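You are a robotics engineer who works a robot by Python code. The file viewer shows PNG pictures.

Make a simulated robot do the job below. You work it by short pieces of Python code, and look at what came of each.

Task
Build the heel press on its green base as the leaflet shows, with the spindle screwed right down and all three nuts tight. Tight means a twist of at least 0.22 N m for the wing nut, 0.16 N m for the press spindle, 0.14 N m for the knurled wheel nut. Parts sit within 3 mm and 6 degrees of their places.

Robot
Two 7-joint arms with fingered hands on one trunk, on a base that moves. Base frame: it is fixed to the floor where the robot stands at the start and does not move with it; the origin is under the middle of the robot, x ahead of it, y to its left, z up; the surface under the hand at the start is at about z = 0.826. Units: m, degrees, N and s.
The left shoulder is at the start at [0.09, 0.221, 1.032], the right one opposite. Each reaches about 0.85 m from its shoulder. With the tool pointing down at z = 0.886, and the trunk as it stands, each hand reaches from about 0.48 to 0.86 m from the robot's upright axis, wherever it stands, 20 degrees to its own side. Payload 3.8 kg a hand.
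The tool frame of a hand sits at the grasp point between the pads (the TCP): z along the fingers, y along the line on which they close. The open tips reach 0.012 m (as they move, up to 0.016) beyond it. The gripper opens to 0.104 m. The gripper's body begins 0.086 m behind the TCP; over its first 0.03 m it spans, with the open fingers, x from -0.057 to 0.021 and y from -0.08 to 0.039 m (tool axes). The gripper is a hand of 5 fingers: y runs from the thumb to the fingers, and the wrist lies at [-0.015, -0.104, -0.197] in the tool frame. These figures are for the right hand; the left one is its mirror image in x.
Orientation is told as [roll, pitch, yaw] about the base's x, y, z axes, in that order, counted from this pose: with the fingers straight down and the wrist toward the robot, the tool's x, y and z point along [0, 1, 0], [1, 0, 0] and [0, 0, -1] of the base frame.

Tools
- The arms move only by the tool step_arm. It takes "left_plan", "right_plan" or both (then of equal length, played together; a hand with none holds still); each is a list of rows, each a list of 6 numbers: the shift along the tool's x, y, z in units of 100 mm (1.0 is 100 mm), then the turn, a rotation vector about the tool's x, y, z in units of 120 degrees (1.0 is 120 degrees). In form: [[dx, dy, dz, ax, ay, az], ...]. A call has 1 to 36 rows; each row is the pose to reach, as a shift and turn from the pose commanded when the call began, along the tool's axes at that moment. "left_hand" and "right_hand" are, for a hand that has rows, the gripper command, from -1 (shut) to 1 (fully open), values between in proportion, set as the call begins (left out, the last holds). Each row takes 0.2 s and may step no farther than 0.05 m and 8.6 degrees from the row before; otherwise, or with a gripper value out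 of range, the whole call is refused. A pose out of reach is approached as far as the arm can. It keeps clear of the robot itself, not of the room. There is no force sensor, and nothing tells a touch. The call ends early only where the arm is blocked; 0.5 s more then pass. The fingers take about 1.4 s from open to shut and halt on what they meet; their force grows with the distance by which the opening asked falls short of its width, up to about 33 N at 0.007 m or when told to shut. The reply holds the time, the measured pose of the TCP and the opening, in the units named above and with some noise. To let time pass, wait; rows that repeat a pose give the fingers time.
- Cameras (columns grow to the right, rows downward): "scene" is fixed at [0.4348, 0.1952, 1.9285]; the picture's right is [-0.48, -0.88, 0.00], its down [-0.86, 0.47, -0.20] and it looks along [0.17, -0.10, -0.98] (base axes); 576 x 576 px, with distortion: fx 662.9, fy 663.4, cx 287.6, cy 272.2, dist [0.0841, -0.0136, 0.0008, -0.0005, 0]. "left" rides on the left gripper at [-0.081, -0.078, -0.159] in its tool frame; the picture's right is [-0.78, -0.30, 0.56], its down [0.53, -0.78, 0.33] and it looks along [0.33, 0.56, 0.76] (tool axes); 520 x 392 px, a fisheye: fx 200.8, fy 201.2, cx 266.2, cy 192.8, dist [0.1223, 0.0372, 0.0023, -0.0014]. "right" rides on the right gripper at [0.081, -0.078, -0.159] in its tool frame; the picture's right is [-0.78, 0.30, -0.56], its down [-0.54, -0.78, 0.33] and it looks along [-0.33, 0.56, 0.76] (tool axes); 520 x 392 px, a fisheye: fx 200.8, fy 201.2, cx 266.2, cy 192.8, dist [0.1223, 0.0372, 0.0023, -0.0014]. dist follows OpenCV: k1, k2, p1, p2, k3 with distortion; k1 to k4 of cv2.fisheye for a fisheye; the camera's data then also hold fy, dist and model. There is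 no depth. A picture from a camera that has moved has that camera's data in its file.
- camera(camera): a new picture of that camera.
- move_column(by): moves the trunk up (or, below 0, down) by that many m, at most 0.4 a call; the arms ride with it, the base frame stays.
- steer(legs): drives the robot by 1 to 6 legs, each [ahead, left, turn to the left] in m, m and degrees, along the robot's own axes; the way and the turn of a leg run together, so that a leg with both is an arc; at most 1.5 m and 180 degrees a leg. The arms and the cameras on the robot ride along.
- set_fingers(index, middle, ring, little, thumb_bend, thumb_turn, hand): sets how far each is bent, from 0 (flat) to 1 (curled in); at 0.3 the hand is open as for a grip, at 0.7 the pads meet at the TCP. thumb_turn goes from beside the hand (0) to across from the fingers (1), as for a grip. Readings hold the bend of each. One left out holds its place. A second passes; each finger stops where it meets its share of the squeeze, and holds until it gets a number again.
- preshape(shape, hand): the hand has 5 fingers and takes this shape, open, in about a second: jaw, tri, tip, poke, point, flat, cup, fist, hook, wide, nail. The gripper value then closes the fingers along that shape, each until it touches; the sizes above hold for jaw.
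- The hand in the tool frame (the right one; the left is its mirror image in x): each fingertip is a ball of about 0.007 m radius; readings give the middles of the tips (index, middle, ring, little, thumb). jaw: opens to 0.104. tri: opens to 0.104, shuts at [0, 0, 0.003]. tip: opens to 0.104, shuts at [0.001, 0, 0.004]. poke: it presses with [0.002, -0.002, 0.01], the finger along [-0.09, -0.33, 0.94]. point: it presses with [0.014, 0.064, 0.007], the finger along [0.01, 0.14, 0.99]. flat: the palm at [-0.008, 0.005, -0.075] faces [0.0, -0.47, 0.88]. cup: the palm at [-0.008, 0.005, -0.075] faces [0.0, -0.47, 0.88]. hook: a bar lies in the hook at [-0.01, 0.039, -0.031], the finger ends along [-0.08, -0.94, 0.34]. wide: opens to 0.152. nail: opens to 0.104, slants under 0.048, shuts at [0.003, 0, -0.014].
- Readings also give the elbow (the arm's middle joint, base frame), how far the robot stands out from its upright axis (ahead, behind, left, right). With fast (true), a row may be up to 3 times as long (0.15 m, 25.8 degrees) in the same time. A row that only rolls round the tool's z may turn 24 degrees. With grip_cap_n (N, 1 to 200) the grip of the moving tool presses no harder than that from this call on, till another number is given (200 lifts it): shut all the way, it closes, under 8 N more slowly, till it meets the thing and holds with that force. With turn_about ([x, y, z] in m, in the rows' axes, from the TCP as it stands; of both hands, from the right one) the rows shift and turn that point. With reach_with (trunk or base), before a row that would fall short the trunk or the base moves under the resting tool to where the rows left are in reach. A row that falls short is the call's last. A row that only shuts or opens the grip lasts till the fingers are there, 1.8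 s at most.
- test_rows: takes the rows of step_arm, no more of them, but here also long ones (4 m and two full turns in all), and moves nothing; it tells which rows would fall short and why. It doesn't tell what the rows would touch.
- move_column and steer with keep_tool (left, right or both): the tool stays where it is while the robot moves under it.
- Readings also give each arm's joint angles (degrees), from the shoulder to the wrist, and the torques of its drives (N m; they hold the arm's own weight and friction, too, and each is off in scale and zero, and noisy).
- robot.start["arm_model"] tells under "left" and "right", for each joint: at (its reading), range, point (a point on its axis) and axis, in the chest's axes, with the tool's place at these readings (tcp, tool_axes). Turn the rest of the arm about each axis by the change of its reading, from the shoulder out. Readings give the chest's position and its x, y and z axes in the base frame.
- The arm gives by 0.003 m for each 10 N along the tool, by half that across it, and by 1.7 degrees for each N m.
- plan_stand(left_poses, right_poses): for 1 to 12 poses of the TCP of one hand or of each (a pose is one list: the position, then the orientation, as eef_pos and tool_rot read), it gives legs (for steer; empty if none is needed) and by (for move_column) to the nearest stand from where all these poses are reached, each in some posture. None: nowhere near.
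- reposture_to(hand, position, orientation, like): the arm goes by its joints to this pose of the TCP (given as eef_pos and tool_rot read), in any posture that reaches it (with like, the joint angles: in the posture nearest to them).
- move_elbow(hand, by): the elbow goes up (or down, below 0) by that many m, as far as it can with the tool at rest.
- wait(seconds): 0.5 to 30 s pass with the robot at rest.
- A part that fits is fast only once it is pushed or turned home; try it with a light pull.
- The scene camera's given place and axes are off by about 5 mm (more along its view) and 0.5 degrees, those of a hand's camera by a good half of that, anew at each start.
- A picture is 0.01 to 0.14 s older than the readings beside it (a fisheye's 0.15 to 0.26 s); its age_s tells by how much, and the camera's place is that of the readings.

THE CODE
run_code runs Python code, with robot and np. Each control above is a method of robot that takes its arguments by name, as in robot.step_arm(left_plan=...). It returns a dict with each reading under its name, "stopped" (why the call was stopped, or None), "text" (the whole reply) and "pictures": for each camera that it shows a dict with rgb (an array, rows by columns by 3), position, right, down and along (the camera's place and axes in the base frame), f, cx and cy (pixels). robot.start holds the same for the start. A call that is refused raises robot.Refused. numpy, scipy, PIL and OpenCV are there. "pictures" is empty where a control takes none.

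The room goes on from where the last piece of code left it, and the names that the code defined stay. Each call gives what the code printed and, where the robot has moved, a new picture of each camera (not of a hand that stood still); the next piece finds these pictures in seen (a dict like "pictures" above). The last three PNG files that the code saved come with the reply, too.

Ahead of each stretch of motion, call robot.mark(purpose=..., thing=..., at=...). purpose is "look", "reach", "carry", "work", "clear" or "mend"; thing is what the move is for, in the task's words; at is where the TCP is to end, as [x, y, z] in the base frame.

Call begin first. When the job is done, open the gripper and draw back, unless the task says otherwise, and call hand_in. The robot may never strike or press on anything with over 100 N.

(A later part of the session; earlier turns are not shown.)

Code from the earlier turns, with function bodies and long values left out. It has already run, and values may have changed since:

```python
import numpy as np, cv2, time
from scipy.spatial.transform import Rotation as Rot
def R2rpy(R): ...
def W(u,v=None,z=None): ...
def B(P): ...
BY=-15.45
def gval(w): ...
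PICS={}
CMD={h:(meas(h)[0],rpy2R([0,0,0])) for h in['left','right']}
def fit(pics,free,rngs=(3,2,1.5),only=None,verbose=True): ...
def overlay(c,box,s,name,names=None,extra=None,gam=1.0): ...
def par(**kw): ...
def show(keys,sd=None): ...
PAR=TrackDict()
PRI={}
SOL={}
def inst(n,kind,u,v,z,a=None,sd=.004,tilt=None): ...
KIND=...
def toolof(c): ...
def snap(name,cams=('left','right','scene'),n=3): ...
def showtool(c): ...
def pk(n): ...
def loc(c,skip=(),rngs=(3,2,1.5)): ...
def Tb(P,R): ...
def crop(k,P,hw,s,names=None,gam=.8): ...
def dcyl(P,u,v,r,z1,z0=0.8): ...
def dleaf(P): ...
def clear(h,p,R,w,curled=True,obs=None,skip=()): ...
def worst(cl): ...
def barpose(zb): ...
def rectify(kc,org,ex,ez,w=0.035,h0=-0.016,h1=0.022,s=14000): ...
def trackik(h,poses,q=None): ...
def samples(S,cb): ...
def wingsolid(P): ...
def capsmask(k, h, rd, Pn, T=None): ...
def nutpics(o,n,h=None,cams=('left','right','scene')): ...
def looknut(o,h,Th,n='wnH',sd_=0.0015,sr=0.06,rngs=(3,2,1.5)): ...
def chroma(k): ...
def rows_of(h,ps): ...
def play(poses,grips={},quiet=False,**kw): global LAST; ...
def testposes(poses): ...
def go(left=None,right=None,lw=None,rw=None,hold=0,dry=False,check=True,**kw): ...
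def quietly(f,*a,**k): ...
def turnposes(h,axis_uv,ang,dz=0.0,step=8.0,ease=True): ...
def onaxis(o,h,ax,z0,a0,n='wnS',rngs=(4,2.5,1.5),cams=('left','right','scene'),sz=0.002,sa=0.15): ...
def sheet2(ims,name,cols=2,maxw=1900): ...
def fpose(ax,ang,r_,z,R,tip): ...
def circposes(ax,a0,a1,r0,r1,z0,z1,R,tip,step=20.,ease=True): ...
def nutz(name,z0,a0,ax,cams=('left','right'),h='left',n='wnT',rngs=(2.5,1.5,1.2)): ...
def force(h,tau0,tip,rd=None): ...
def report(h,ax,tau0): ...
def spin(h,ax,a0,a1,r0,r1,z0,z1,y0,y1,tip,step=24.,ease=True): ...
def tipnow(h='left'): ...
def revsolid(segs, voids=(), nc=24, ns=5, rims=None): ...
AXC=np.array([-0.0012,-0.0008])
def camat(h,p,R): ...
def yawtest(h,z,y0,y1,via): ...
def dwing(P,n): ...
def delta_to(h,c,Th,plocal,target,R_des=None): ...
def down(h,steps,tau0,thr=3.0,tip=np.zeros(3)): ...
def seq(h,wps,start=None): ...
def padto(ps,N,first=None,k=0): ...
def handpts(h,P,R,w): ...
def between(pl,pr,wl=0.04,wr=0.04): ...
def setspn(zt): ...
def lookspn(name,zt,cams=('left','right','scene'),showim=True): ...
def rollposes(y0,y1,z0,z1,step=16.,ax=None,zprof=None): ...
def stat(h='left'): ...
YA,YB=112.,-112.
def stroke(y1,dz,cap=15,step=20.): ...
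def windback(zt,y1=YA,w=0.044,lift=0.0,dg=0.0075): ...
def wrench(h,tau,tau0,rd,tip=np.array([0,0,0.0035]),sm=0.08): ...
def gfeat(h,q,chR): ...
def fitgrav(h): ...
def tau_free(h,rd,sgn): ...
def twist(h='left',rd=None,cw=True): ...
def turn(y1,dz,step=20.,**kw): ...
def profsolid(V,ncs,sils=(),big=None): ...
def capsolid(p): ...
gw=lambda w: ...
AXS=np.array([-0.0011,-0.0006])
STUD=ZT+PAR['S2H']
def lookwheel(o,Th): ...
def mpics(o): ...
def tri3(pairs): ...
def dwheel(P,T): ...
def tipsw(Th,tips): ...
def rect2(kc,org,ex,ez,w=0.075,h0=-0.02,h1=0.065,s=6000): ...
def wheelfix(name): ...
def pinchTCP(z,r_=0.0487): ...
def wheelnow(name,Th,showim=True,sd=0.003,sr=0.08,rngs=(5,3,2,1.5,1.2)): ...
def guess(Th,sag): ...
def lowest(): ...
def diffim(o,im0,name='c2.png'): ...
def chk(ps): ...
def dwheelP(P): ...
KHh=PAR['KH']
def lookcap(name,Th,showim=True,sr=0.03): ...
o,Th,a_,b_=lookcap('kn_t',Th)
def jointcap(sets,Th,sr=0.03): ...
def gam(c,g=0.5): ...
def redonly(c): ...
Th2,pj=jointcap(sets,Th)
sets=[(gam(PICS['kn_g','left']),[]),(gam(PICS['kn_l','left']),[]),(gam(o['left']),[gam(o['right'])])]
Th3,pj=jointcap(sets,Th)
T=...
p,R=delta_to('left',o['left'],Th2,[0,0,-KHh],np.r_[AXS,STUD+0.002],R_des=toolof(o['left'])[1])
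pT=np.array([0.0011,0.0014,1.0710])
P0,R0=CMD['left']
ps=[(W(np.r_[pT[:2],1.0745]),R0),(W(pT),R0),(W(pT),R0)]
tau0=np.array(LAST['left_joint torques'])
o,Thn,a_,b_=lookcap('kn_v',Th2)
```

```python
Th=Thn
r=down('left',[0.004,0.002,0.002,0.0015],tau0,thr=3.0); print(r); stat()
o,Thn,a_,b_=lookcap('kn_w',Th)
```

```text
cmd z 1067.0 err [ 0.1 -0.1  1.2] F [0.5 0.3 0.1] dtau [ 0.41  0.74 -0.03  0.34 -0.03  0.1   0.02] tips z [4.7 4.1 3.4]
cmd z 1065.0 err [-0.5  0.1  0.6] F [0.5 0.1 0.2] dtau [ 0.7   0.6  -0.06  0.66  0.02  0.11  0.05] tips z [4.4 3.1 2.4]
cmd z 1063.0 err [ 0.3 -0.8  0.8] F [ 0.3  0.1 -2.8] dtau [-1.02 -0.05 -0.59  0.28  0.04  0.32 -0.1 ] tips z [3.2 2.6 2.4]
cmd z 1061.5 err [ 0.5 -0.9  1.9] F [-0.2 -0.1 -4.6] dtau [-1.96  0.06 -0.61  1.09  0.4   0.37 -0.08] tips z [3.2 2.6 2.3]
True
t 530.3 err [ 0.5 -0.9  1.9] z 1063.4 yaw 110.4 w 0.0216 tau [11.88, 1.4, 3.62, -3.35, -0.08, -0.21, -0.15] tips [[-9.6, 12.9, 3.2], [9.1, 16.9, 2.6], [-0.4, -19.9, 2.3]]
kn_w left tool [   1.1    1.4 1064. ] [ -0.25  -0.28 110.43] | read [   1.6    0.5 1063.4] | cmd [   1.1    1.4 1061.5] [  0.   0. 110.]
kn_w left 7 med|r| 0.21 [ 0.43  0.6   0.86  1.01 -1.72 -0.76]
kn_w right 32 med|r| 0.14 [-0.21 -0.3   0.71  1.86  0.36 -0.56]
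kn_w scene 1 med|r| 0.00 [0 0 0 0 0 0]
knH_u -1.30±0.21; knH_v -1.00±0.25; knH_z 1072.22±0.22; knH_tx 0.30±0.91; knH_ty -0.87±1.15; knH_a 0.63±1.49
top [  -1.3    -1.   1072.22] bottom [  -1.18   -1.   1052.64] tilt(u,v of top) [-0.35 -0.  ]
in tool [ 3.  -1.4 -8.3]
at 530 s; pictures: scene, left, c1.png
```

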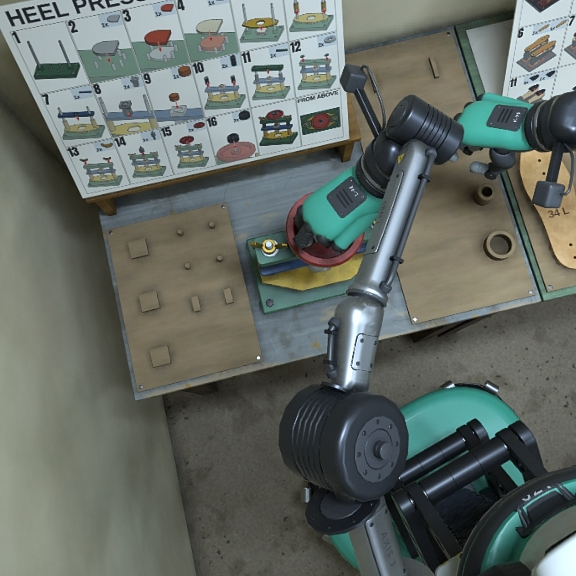

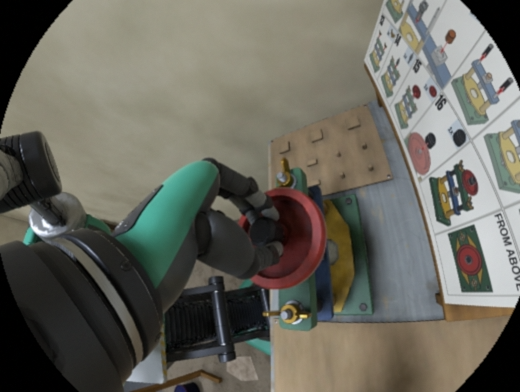

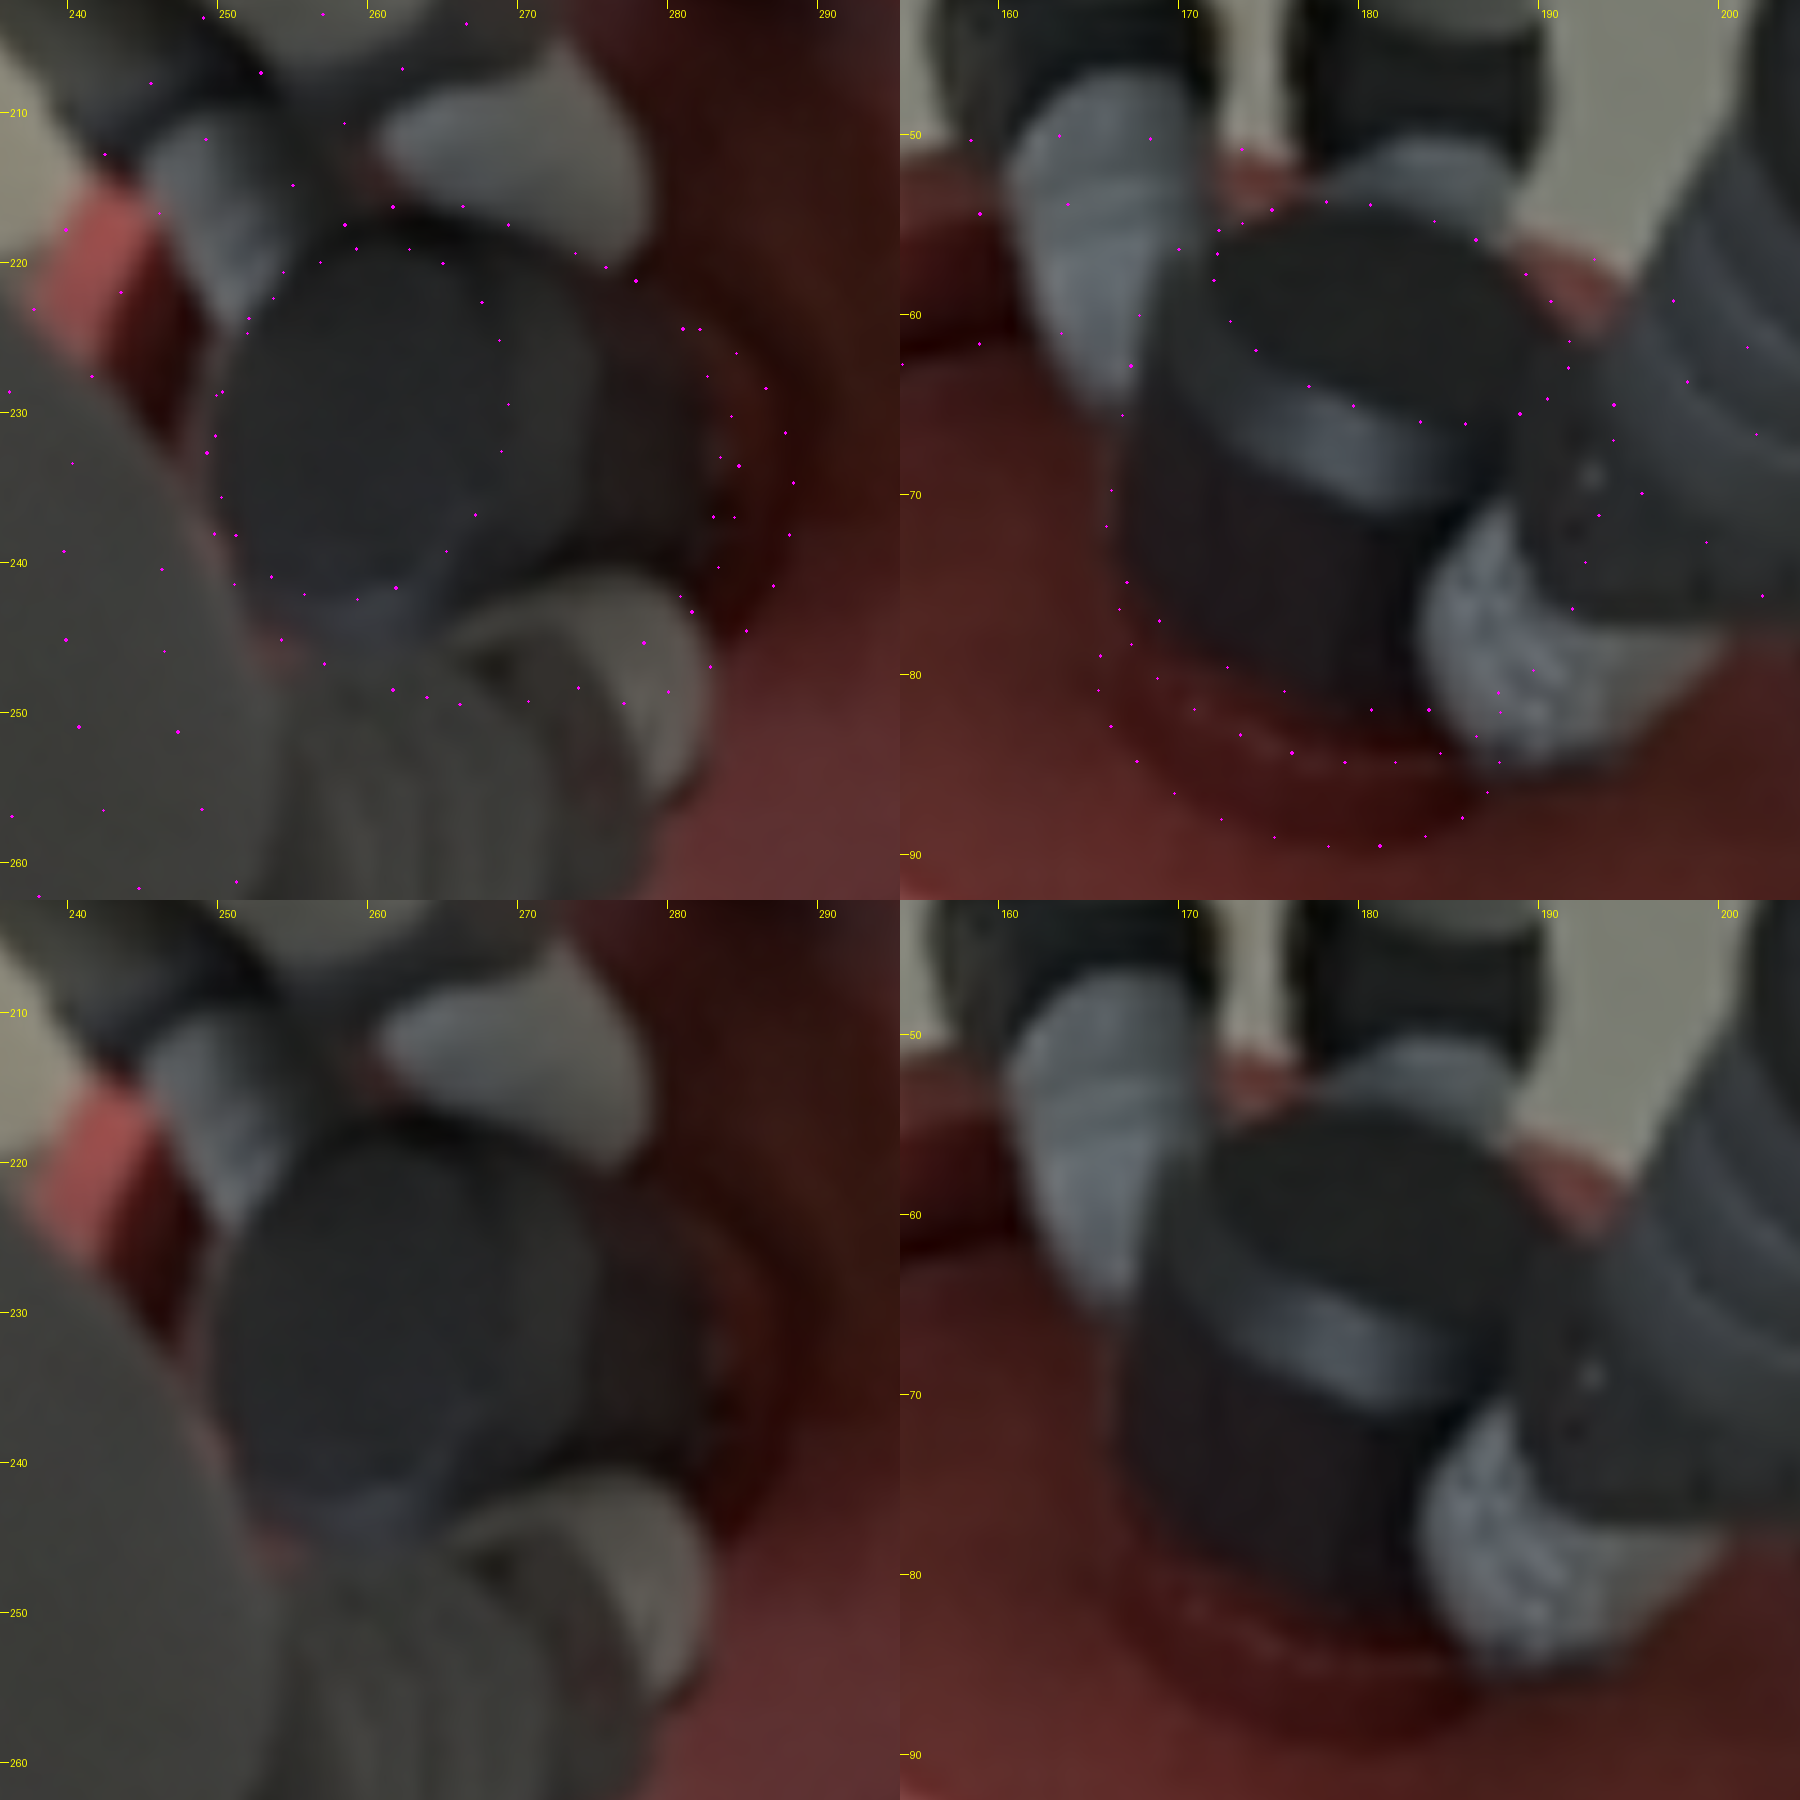

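```python
P0,R0=CMD['left']; off=B(P0)[:2]-AXC
base=rollposes(110,YB,P0[2],P0[2]-0.0008,step=18.)
ps=[]
for p,r_ in base:
    y=(R2rpy(r_)[2]-BY+180)%360-180; a=np.radians(y-110); o2=np.array([[np.cos(a),-np.sin(a)],[np.sin(a),np.cos(a)]])@off*(1-0.25*(110-y)/222)
    ps.append((W(np.r_[AXC+o2,p[2]]),r_))
cl=min((worst(clear('left',B(p),r_,0.022,skip=('spn',))) for p,r_ in ps),key=lambda c:c[1]); print(cl)
print(testposes({'left':ps}) if True else None)
```

```text
('whl', 4.2, 'thumb')
(True, 'every row is in reach\nleft fingertips at the last pose, as now bent (base frame): [[0.603, 0.029, 1.057], [0.615, 0.015, 1.059], [0.642, 0.022, 1.128], [0.651, 0.016, 1.132], [0.631, 0.05, 1.059]]')
at 530 s; pictures: scene
```

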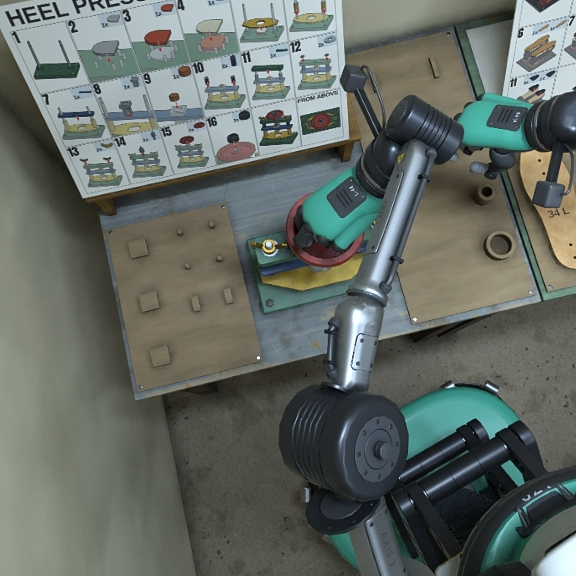

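```python
robot.mark(purpose='work',thing='knurled wheel nut',at=list(ps[-1][0]))
play({'left':ps},quiet=True); stat(); print('twist',np.round(twist(),3))
def lookkn(name,zt,showim=True):
    o=snap(name)
    for h in('left','right'): quietly(loc,o[h],skip=('knH','knS'))
    inst('knS','cap2',AXC[0],AXC[1],zt,sd=.0006,tilt=0.01); PRI['knS_z']=(zt,0.002)
    pics=[]
    for cam in ('left','right'):
        c=o[cam]; c['sol']=[x for x in c['sol'] if x not in('knS','knH')]+['knS']
        if cam!='left': c['mask']=c['mask']|capsmask(c,'left',c['rd'],np.r_[AXC,zt],toolof(o['left']))
        pics.append(c)
    sd,M=quietly(fit,pics,pk('knS'),(3,2,1.5,1.2),only=['knS']); show(pk('knS'),sd); showtool(o['left'])
    if showim: sheet2([crop(o['right'],np.r_[AXC,1.058],28,16,names=['knS','whP2']),crop(o['left'],np.r_[AXC,1.058],32,14,names=['knS','whP2']),crop(o['right'],np.r_[AXC,1.058],28,16,names=[]),crop(o['left'],np.r_[AXC,1.058],32,14,names=[])],'c1.png')
    return o,PAR['knS_z']
o,zt=lookkn('kn_x',1.0715)
```

```text
t 533.6 err [-1.8 -0.2  2.1] z 1062.8 yaw -111.8 w 0.02 tau [14.78, -1.01, 5.09, -0.14, 0.34, 0.2, -0.16] tips [[-9.0, 12.0, 3.6], [7.9, 16.5, 3.9], [-0.4, -19.9, 2.3]]
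twist [ 0.479 -1.166  1.811 -0.007  0.009  0.049]
knS_u -1.24±0.24; knS_v -0.71±0.31; knS_z 1071.91±0.37; knS_tx -0.03±0.57; knS_ty 0.09±0.55
kn_x left tool [  -4.9   -0.8 1063.6] [   0.45   -0.34 -111.44] | read [  -5.4   -1.  1062.8] | cmd [  -3.6   -0.9 1060.7] [   0.    0. -112.]
at 534 s; pictures: scene, left, c1.png
```

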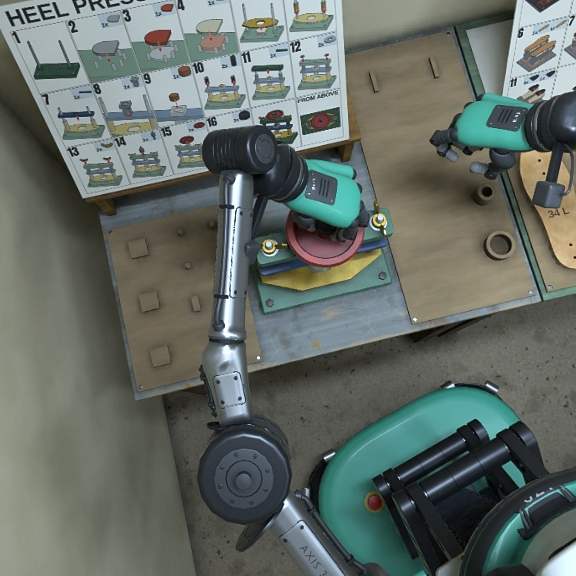

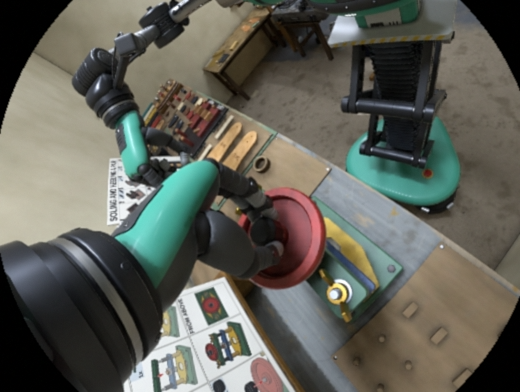

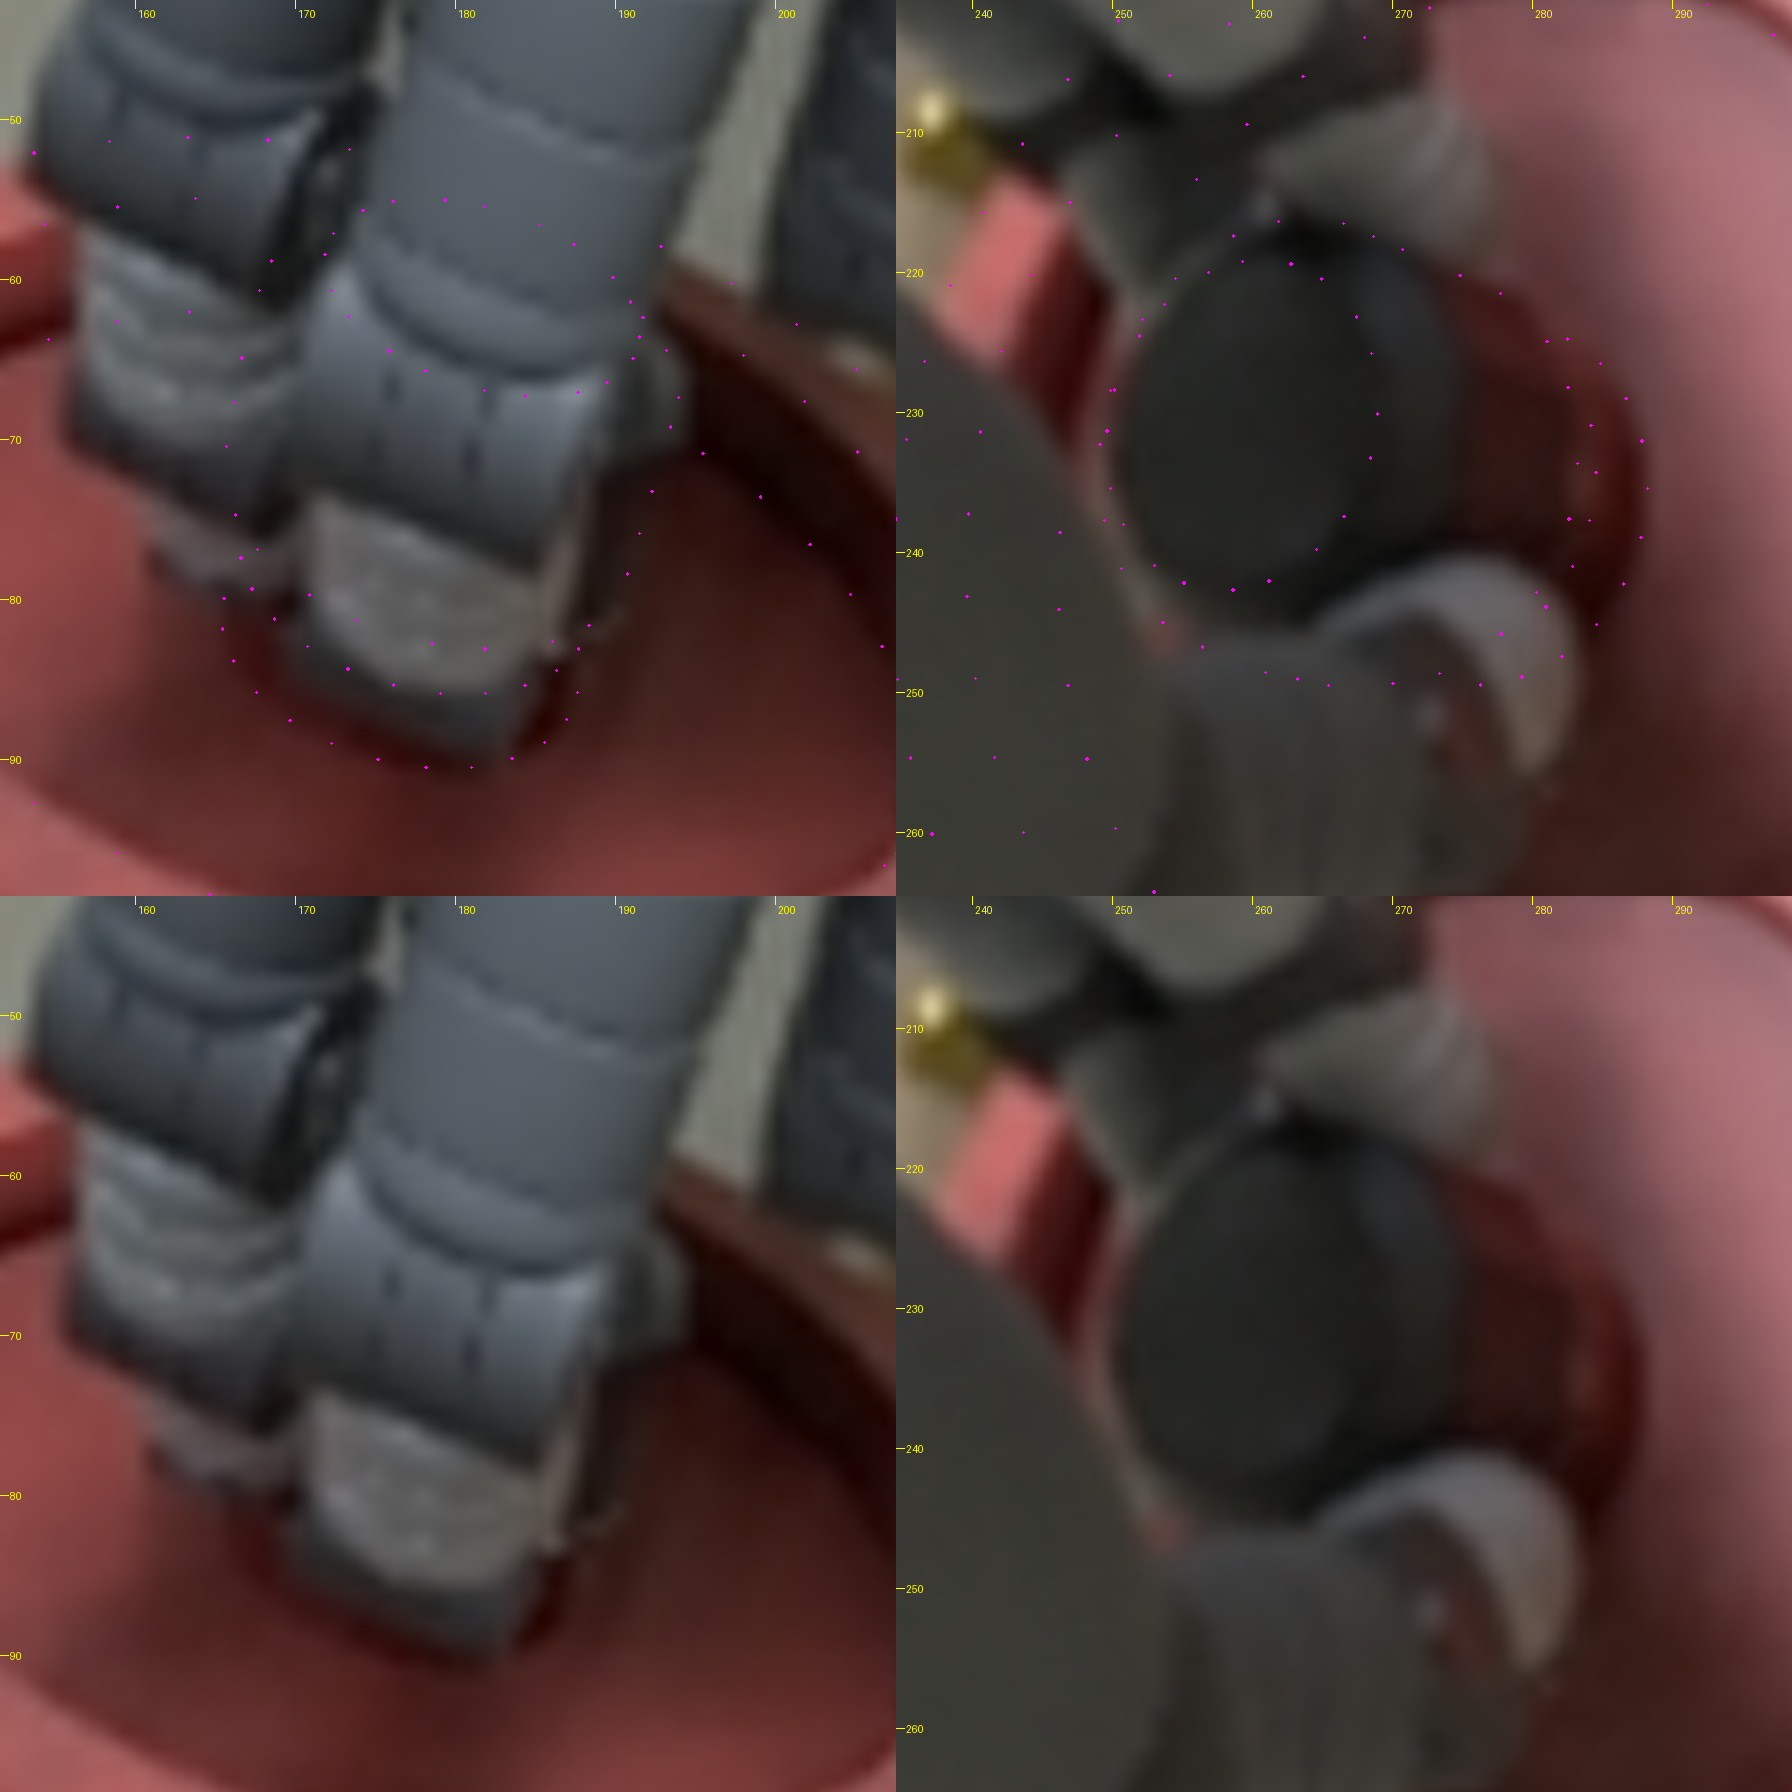

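```python
def kback(zt,y1=YA,w=0.044,dg=0.0065):
    P,R=CMD['left']; y0=(R2rpy(R)[2]-BY+180)%360-180; off=B(P)[:2]-AXC
    ps=[(P+[0,0,0.001],R)]+rollposes(y0,y1,P[2]+0.001,zt-dg,step=23.)
    n=len(ps); out=[ps[0]]
    for i,(p,r_) in enumerate(ps[1:]):
        f=max(0,1-(i+1)/4); out.append((W(np.r_[AXC+off*f,p[2]]),r_))
    cl=min((worst(clear('left',B(p),r_,w,skip=('spn',))) for p,r_ in out),key=lambda c:c[1])
    if cl[1]<2: raise RuntimeError(cl)
    play({'left':out},{'left':gval(w)},quiet=True); return cl
print(kback(1.0717,y1=110)); stat()
o,zt=lookkn('kn_y',1.0715)
```

```text
('whl', 5.5, 'fing')
t 537.3 err [ 1.3 -0.2  1.5] z 1066.7 yaw 110.1 w 0.0451 tau [13.39, 1.12, 4.02, -3.97, -0.55, -0.44, -0.08] tips [[-9.2, 28.7, 4.2], [8.3, 30.0, 5.0], [-0.8, -29.7, 3.7]]
knS_u -1.68±0.24; knS_v -0.91±0.37; knS_z 1071.69±0.31; knS_tx 0.15±0.51; knS_ty 0.02±0.54
kn_y left tool [  -0.8   -0.6 1064.7] [  0.01   0.2  109.92] | read [   0.1   -1.  1066.7] | cmd [  -1.2   -0.8 1065.2] [  0.   0. 110.]
at 537 s; pictures: scene, left, c1.png
```

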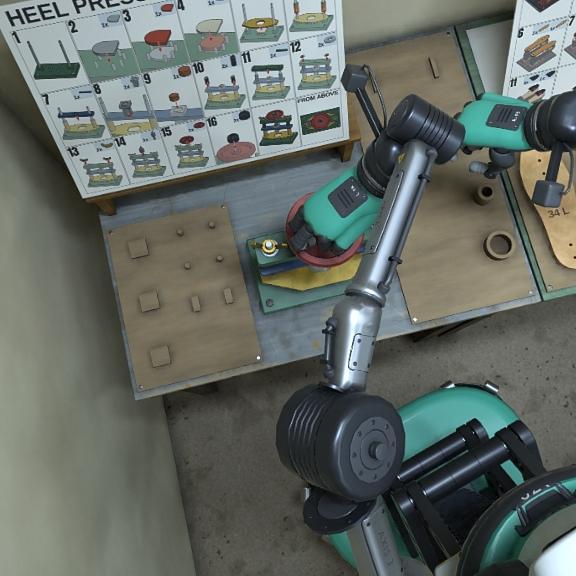

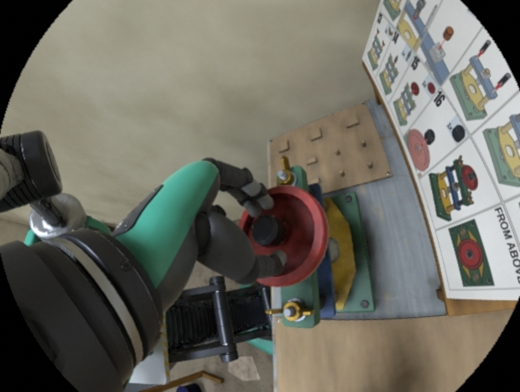

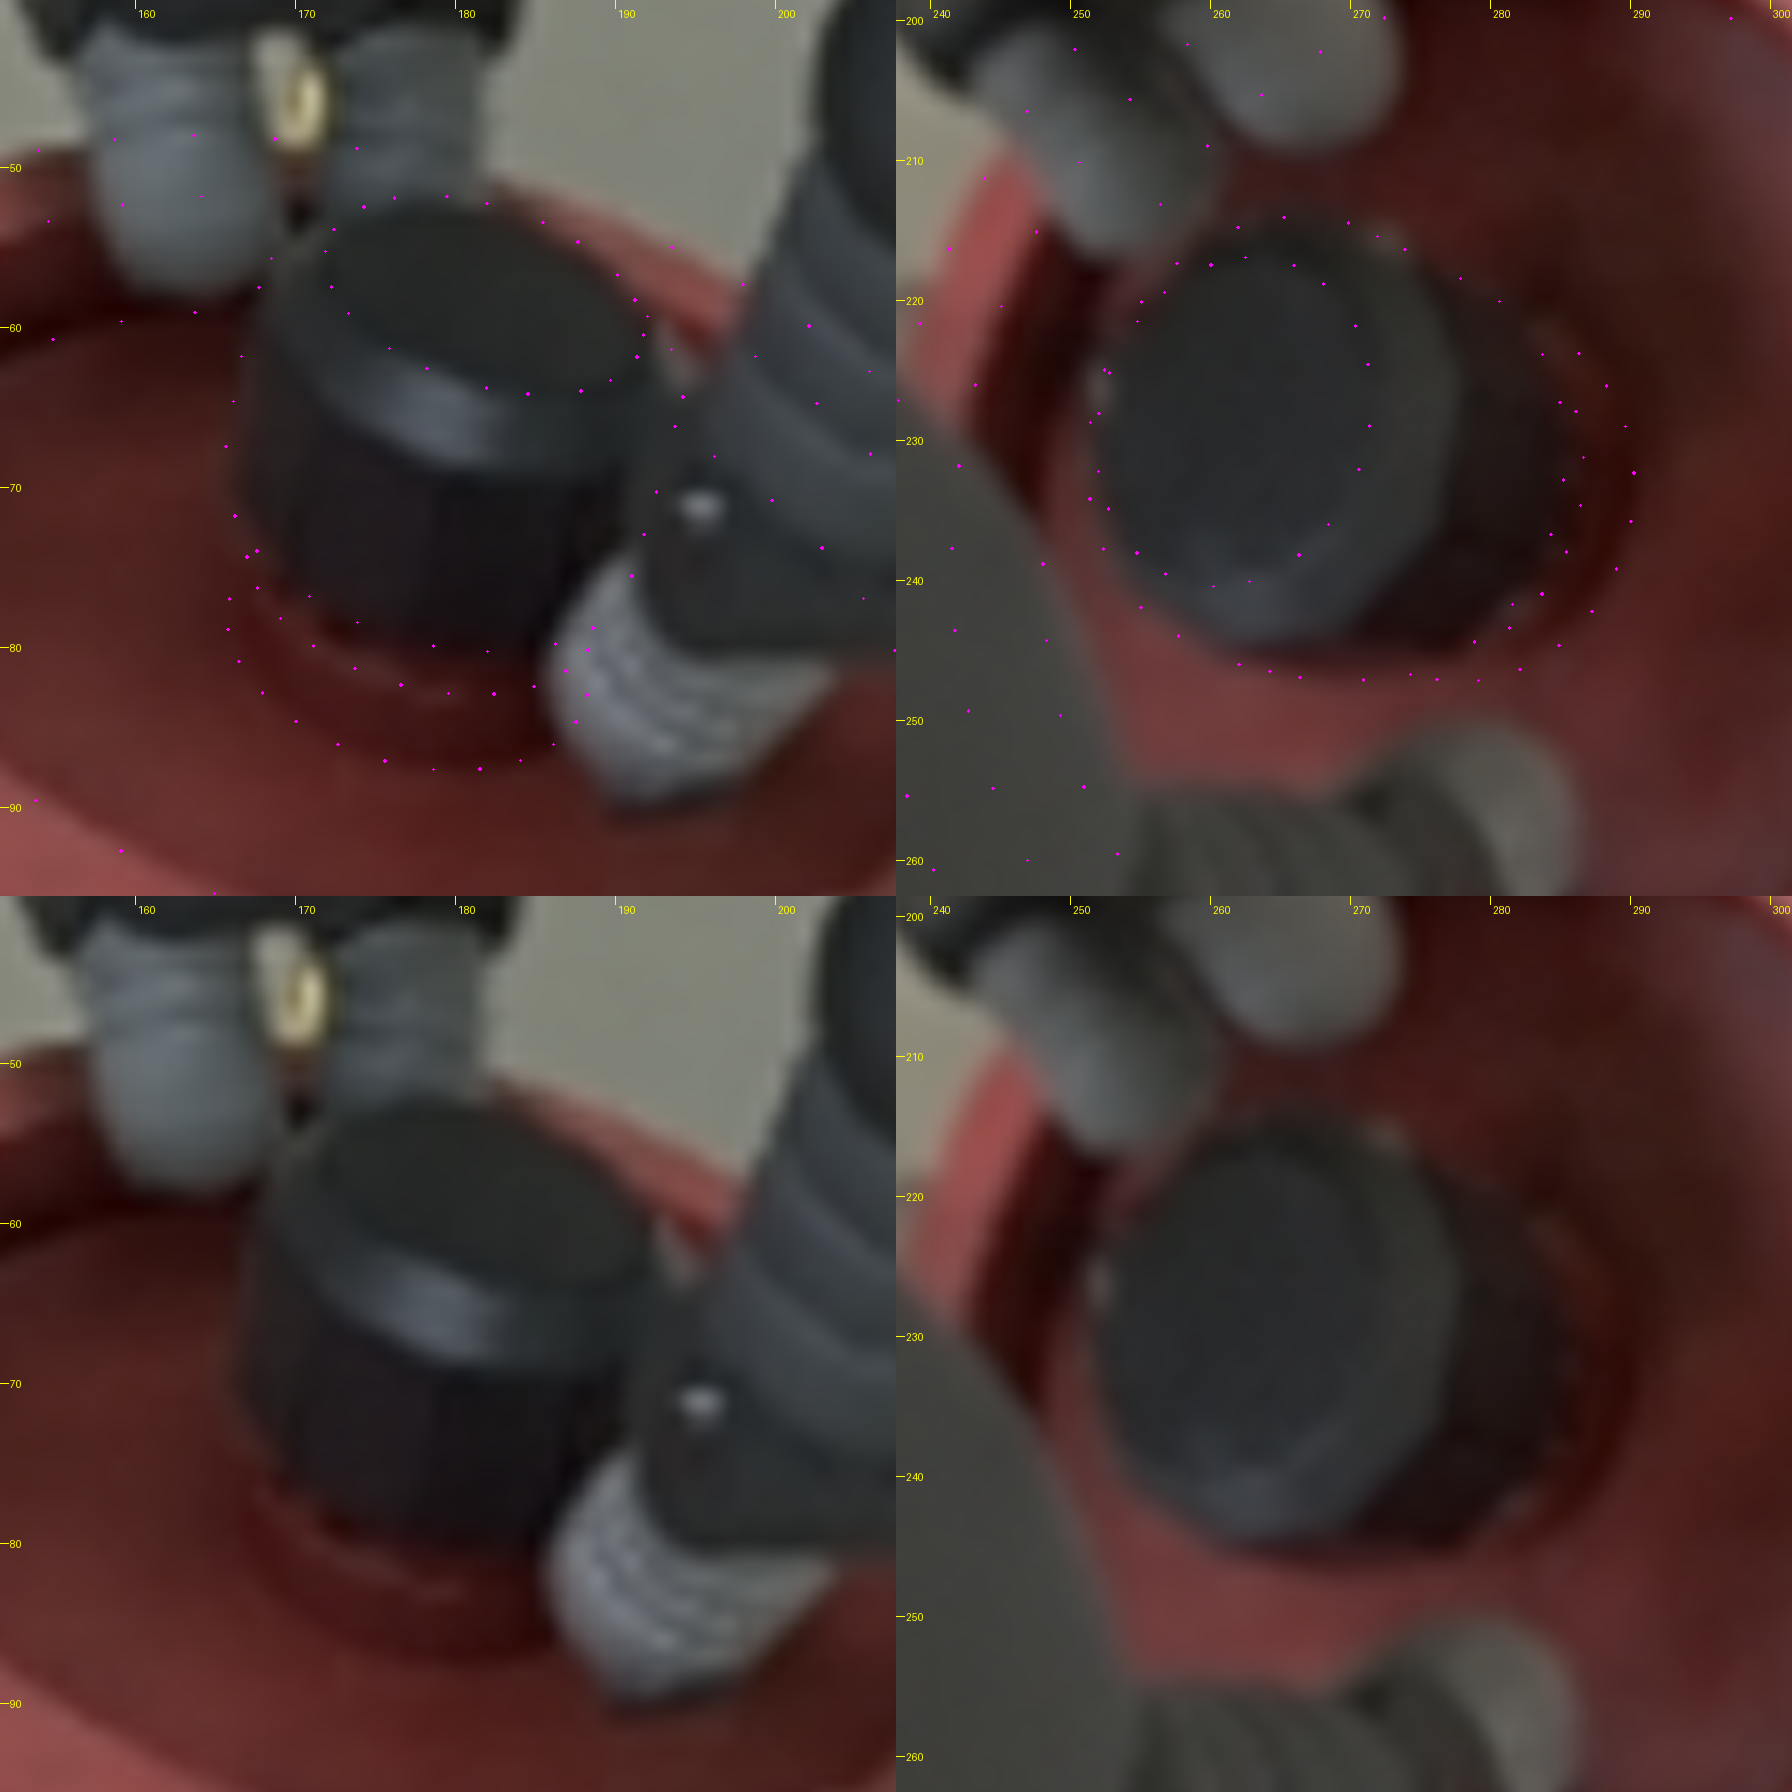

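```python
stroke(YB,0.002,cap=12); stat(); print('twist',np.round(twist(),3))
print(kback(1.0707,y1=110)); stat()
o,zt=lookkn('kn_z',1.0707)
```

```text
t 541.5 err [-0.1 -0.1  1.3] z 1064.5 yaw -112.0 w 0.0226 tau [15.84, -1.26, 5.28, -0.33, 0.56, -0.04, -0.09] tips [[-8.9, 16.9, 4.2], [8.6, 15.9, 3.6], [0.4, -19.7, 3.1]]
twist [-0.431 -1.036 -0.108 -0.005  0.002  0.034]
('whl', 8.4, 'fing')
t 545.6 err [0.7 0.7 2.3] z 1066.5 yaw 110.3 w 0.0432 tau [13.51, 1.23, 4.03, -3.78, -0.46, -0.58, -0.13] tips [[-7.7, 29.5, 4.3], [8.4, 29.3, 3.7], [0.1, -30.0, 3.4]]
knS_u -1.76±0.18; knS_v -0.85±0.34; knS_z 1070.49±0.28; knS_tx -0.07±0.50; knS_ty 0.05±0.54
kn_z left tool [  -1.4   -0.1 1064.8] [ -0.15  -0.04 110.24] | read [  -0.5   -0.1 1066.5] | cmd [  -1.2   -0.8 1064.2] [  0.   0. 110.]
at 546 s; pictures: scene, c1.png
```

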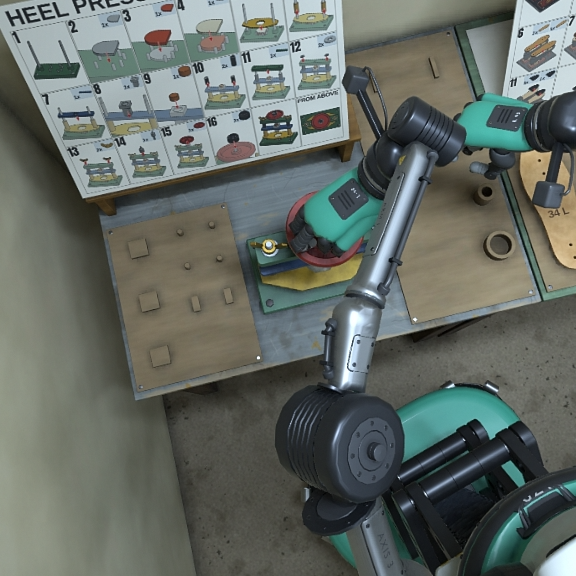

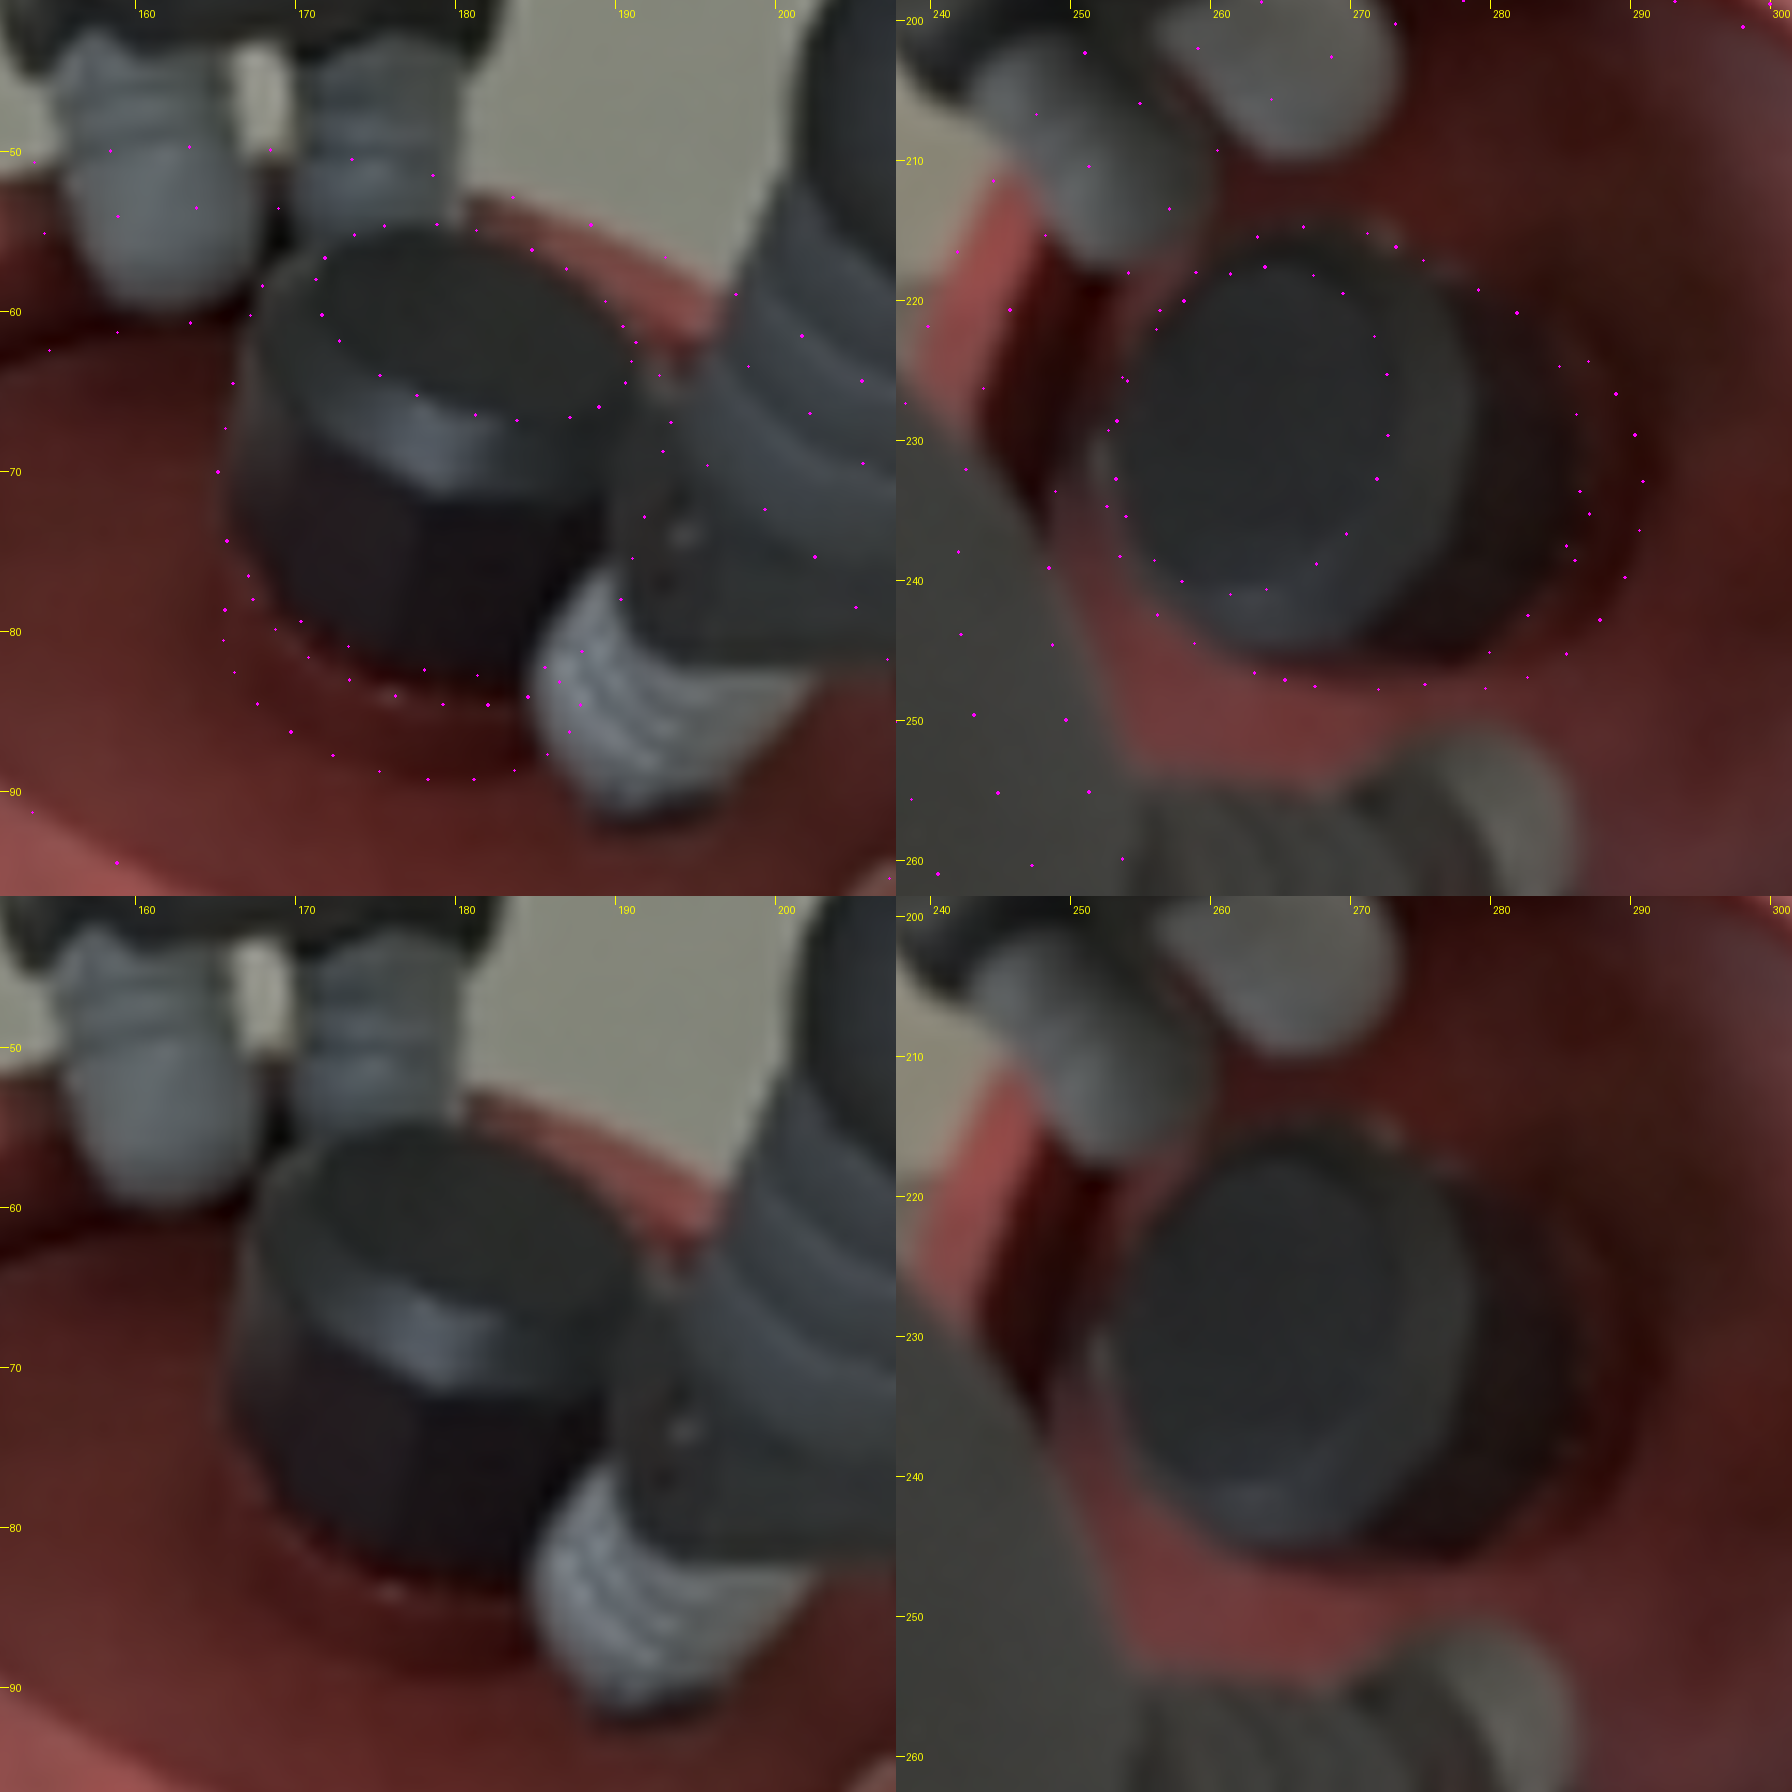

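```python
zt=1.0705
for i in range(3):
    stroke(YB,0.0012,cap=12); stat(); tw=twist(); print('twist',np.round(tw,3))
    if tw[5]>0.13: break
    zt-=0.00093
    kback(zt,y1=110)
stat()
o,zt=lookkn('kn_a',zt)
```

```text
t 550.2 err [-0.2 -0.9  0.9] z 1063.9 yaw -111.8 w 0.0234 tau [16.64, -0.2, 6.18, -1.21, 0.2, 0.03, -0.17] tips [[-9.3, 16.8, 3.2], [8.4, 17.8, 3.9], [-0.7, -19.7, 3.0]]
twist [ 0.437 -3.753 -2.365 -0.005  0.002  0.079]
t 558.1 err [-0.2 -0.2  2. ] z 1063.9 yaw -112.1 w 0.021 tau [16.47, -0.37, 6.41, -1.31, 0.26, 1.08, -0.31] tips [[-8.9, 15.7, 3.8], [9.6, 17.7, 3.6], [-0.9, -18.4, 2.7]]
twist [ 4.71  -3.51  -1.643 -0.027  0.014  0.038]
t 566.2 err [ 1.1 -0.1  1.7] z 1062.6 yaw -112.0 w 0.0214 tau [16.76, -0.3, 5.95, -1.04, 0.12, 0.46, -0.2] tips [[-9.1, 17.4, 3.1], [9.4, 18.1, 3.2], [-0.8, -18.4, 3.4]]
twist [ 2.013 -3.657 -1.553  0.006  0.002  0.035]
t 570.1 err [1.2 0.2 1.8] z 1063.0 yaw 110.4 w 0.0438 tau [13.84, 1.1, 4.09, -3.6, -0.47, -0.43, -0.12] tips [[-8.5, 28.7, 4.0], [9.6, 29.0, 4.2], [-0.4, -30.0, 3.2]]
knS_u -1.55±0.23; knS_v -0.73±0.38; knS_z 1068.14±0.33; knS_tx 0.07±0.52; knS_ty 0.03±0.54
kn_a left tool [  -0.1   -0.5 1063.3] [ -0.04   0.28 110.06] | read [  -0.    -0.6 1063. ] | cmd [  -1.2   -0.8 1061.2] [  0.   0. 110.]
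at 570 s; pictures: scene, c1.png
```

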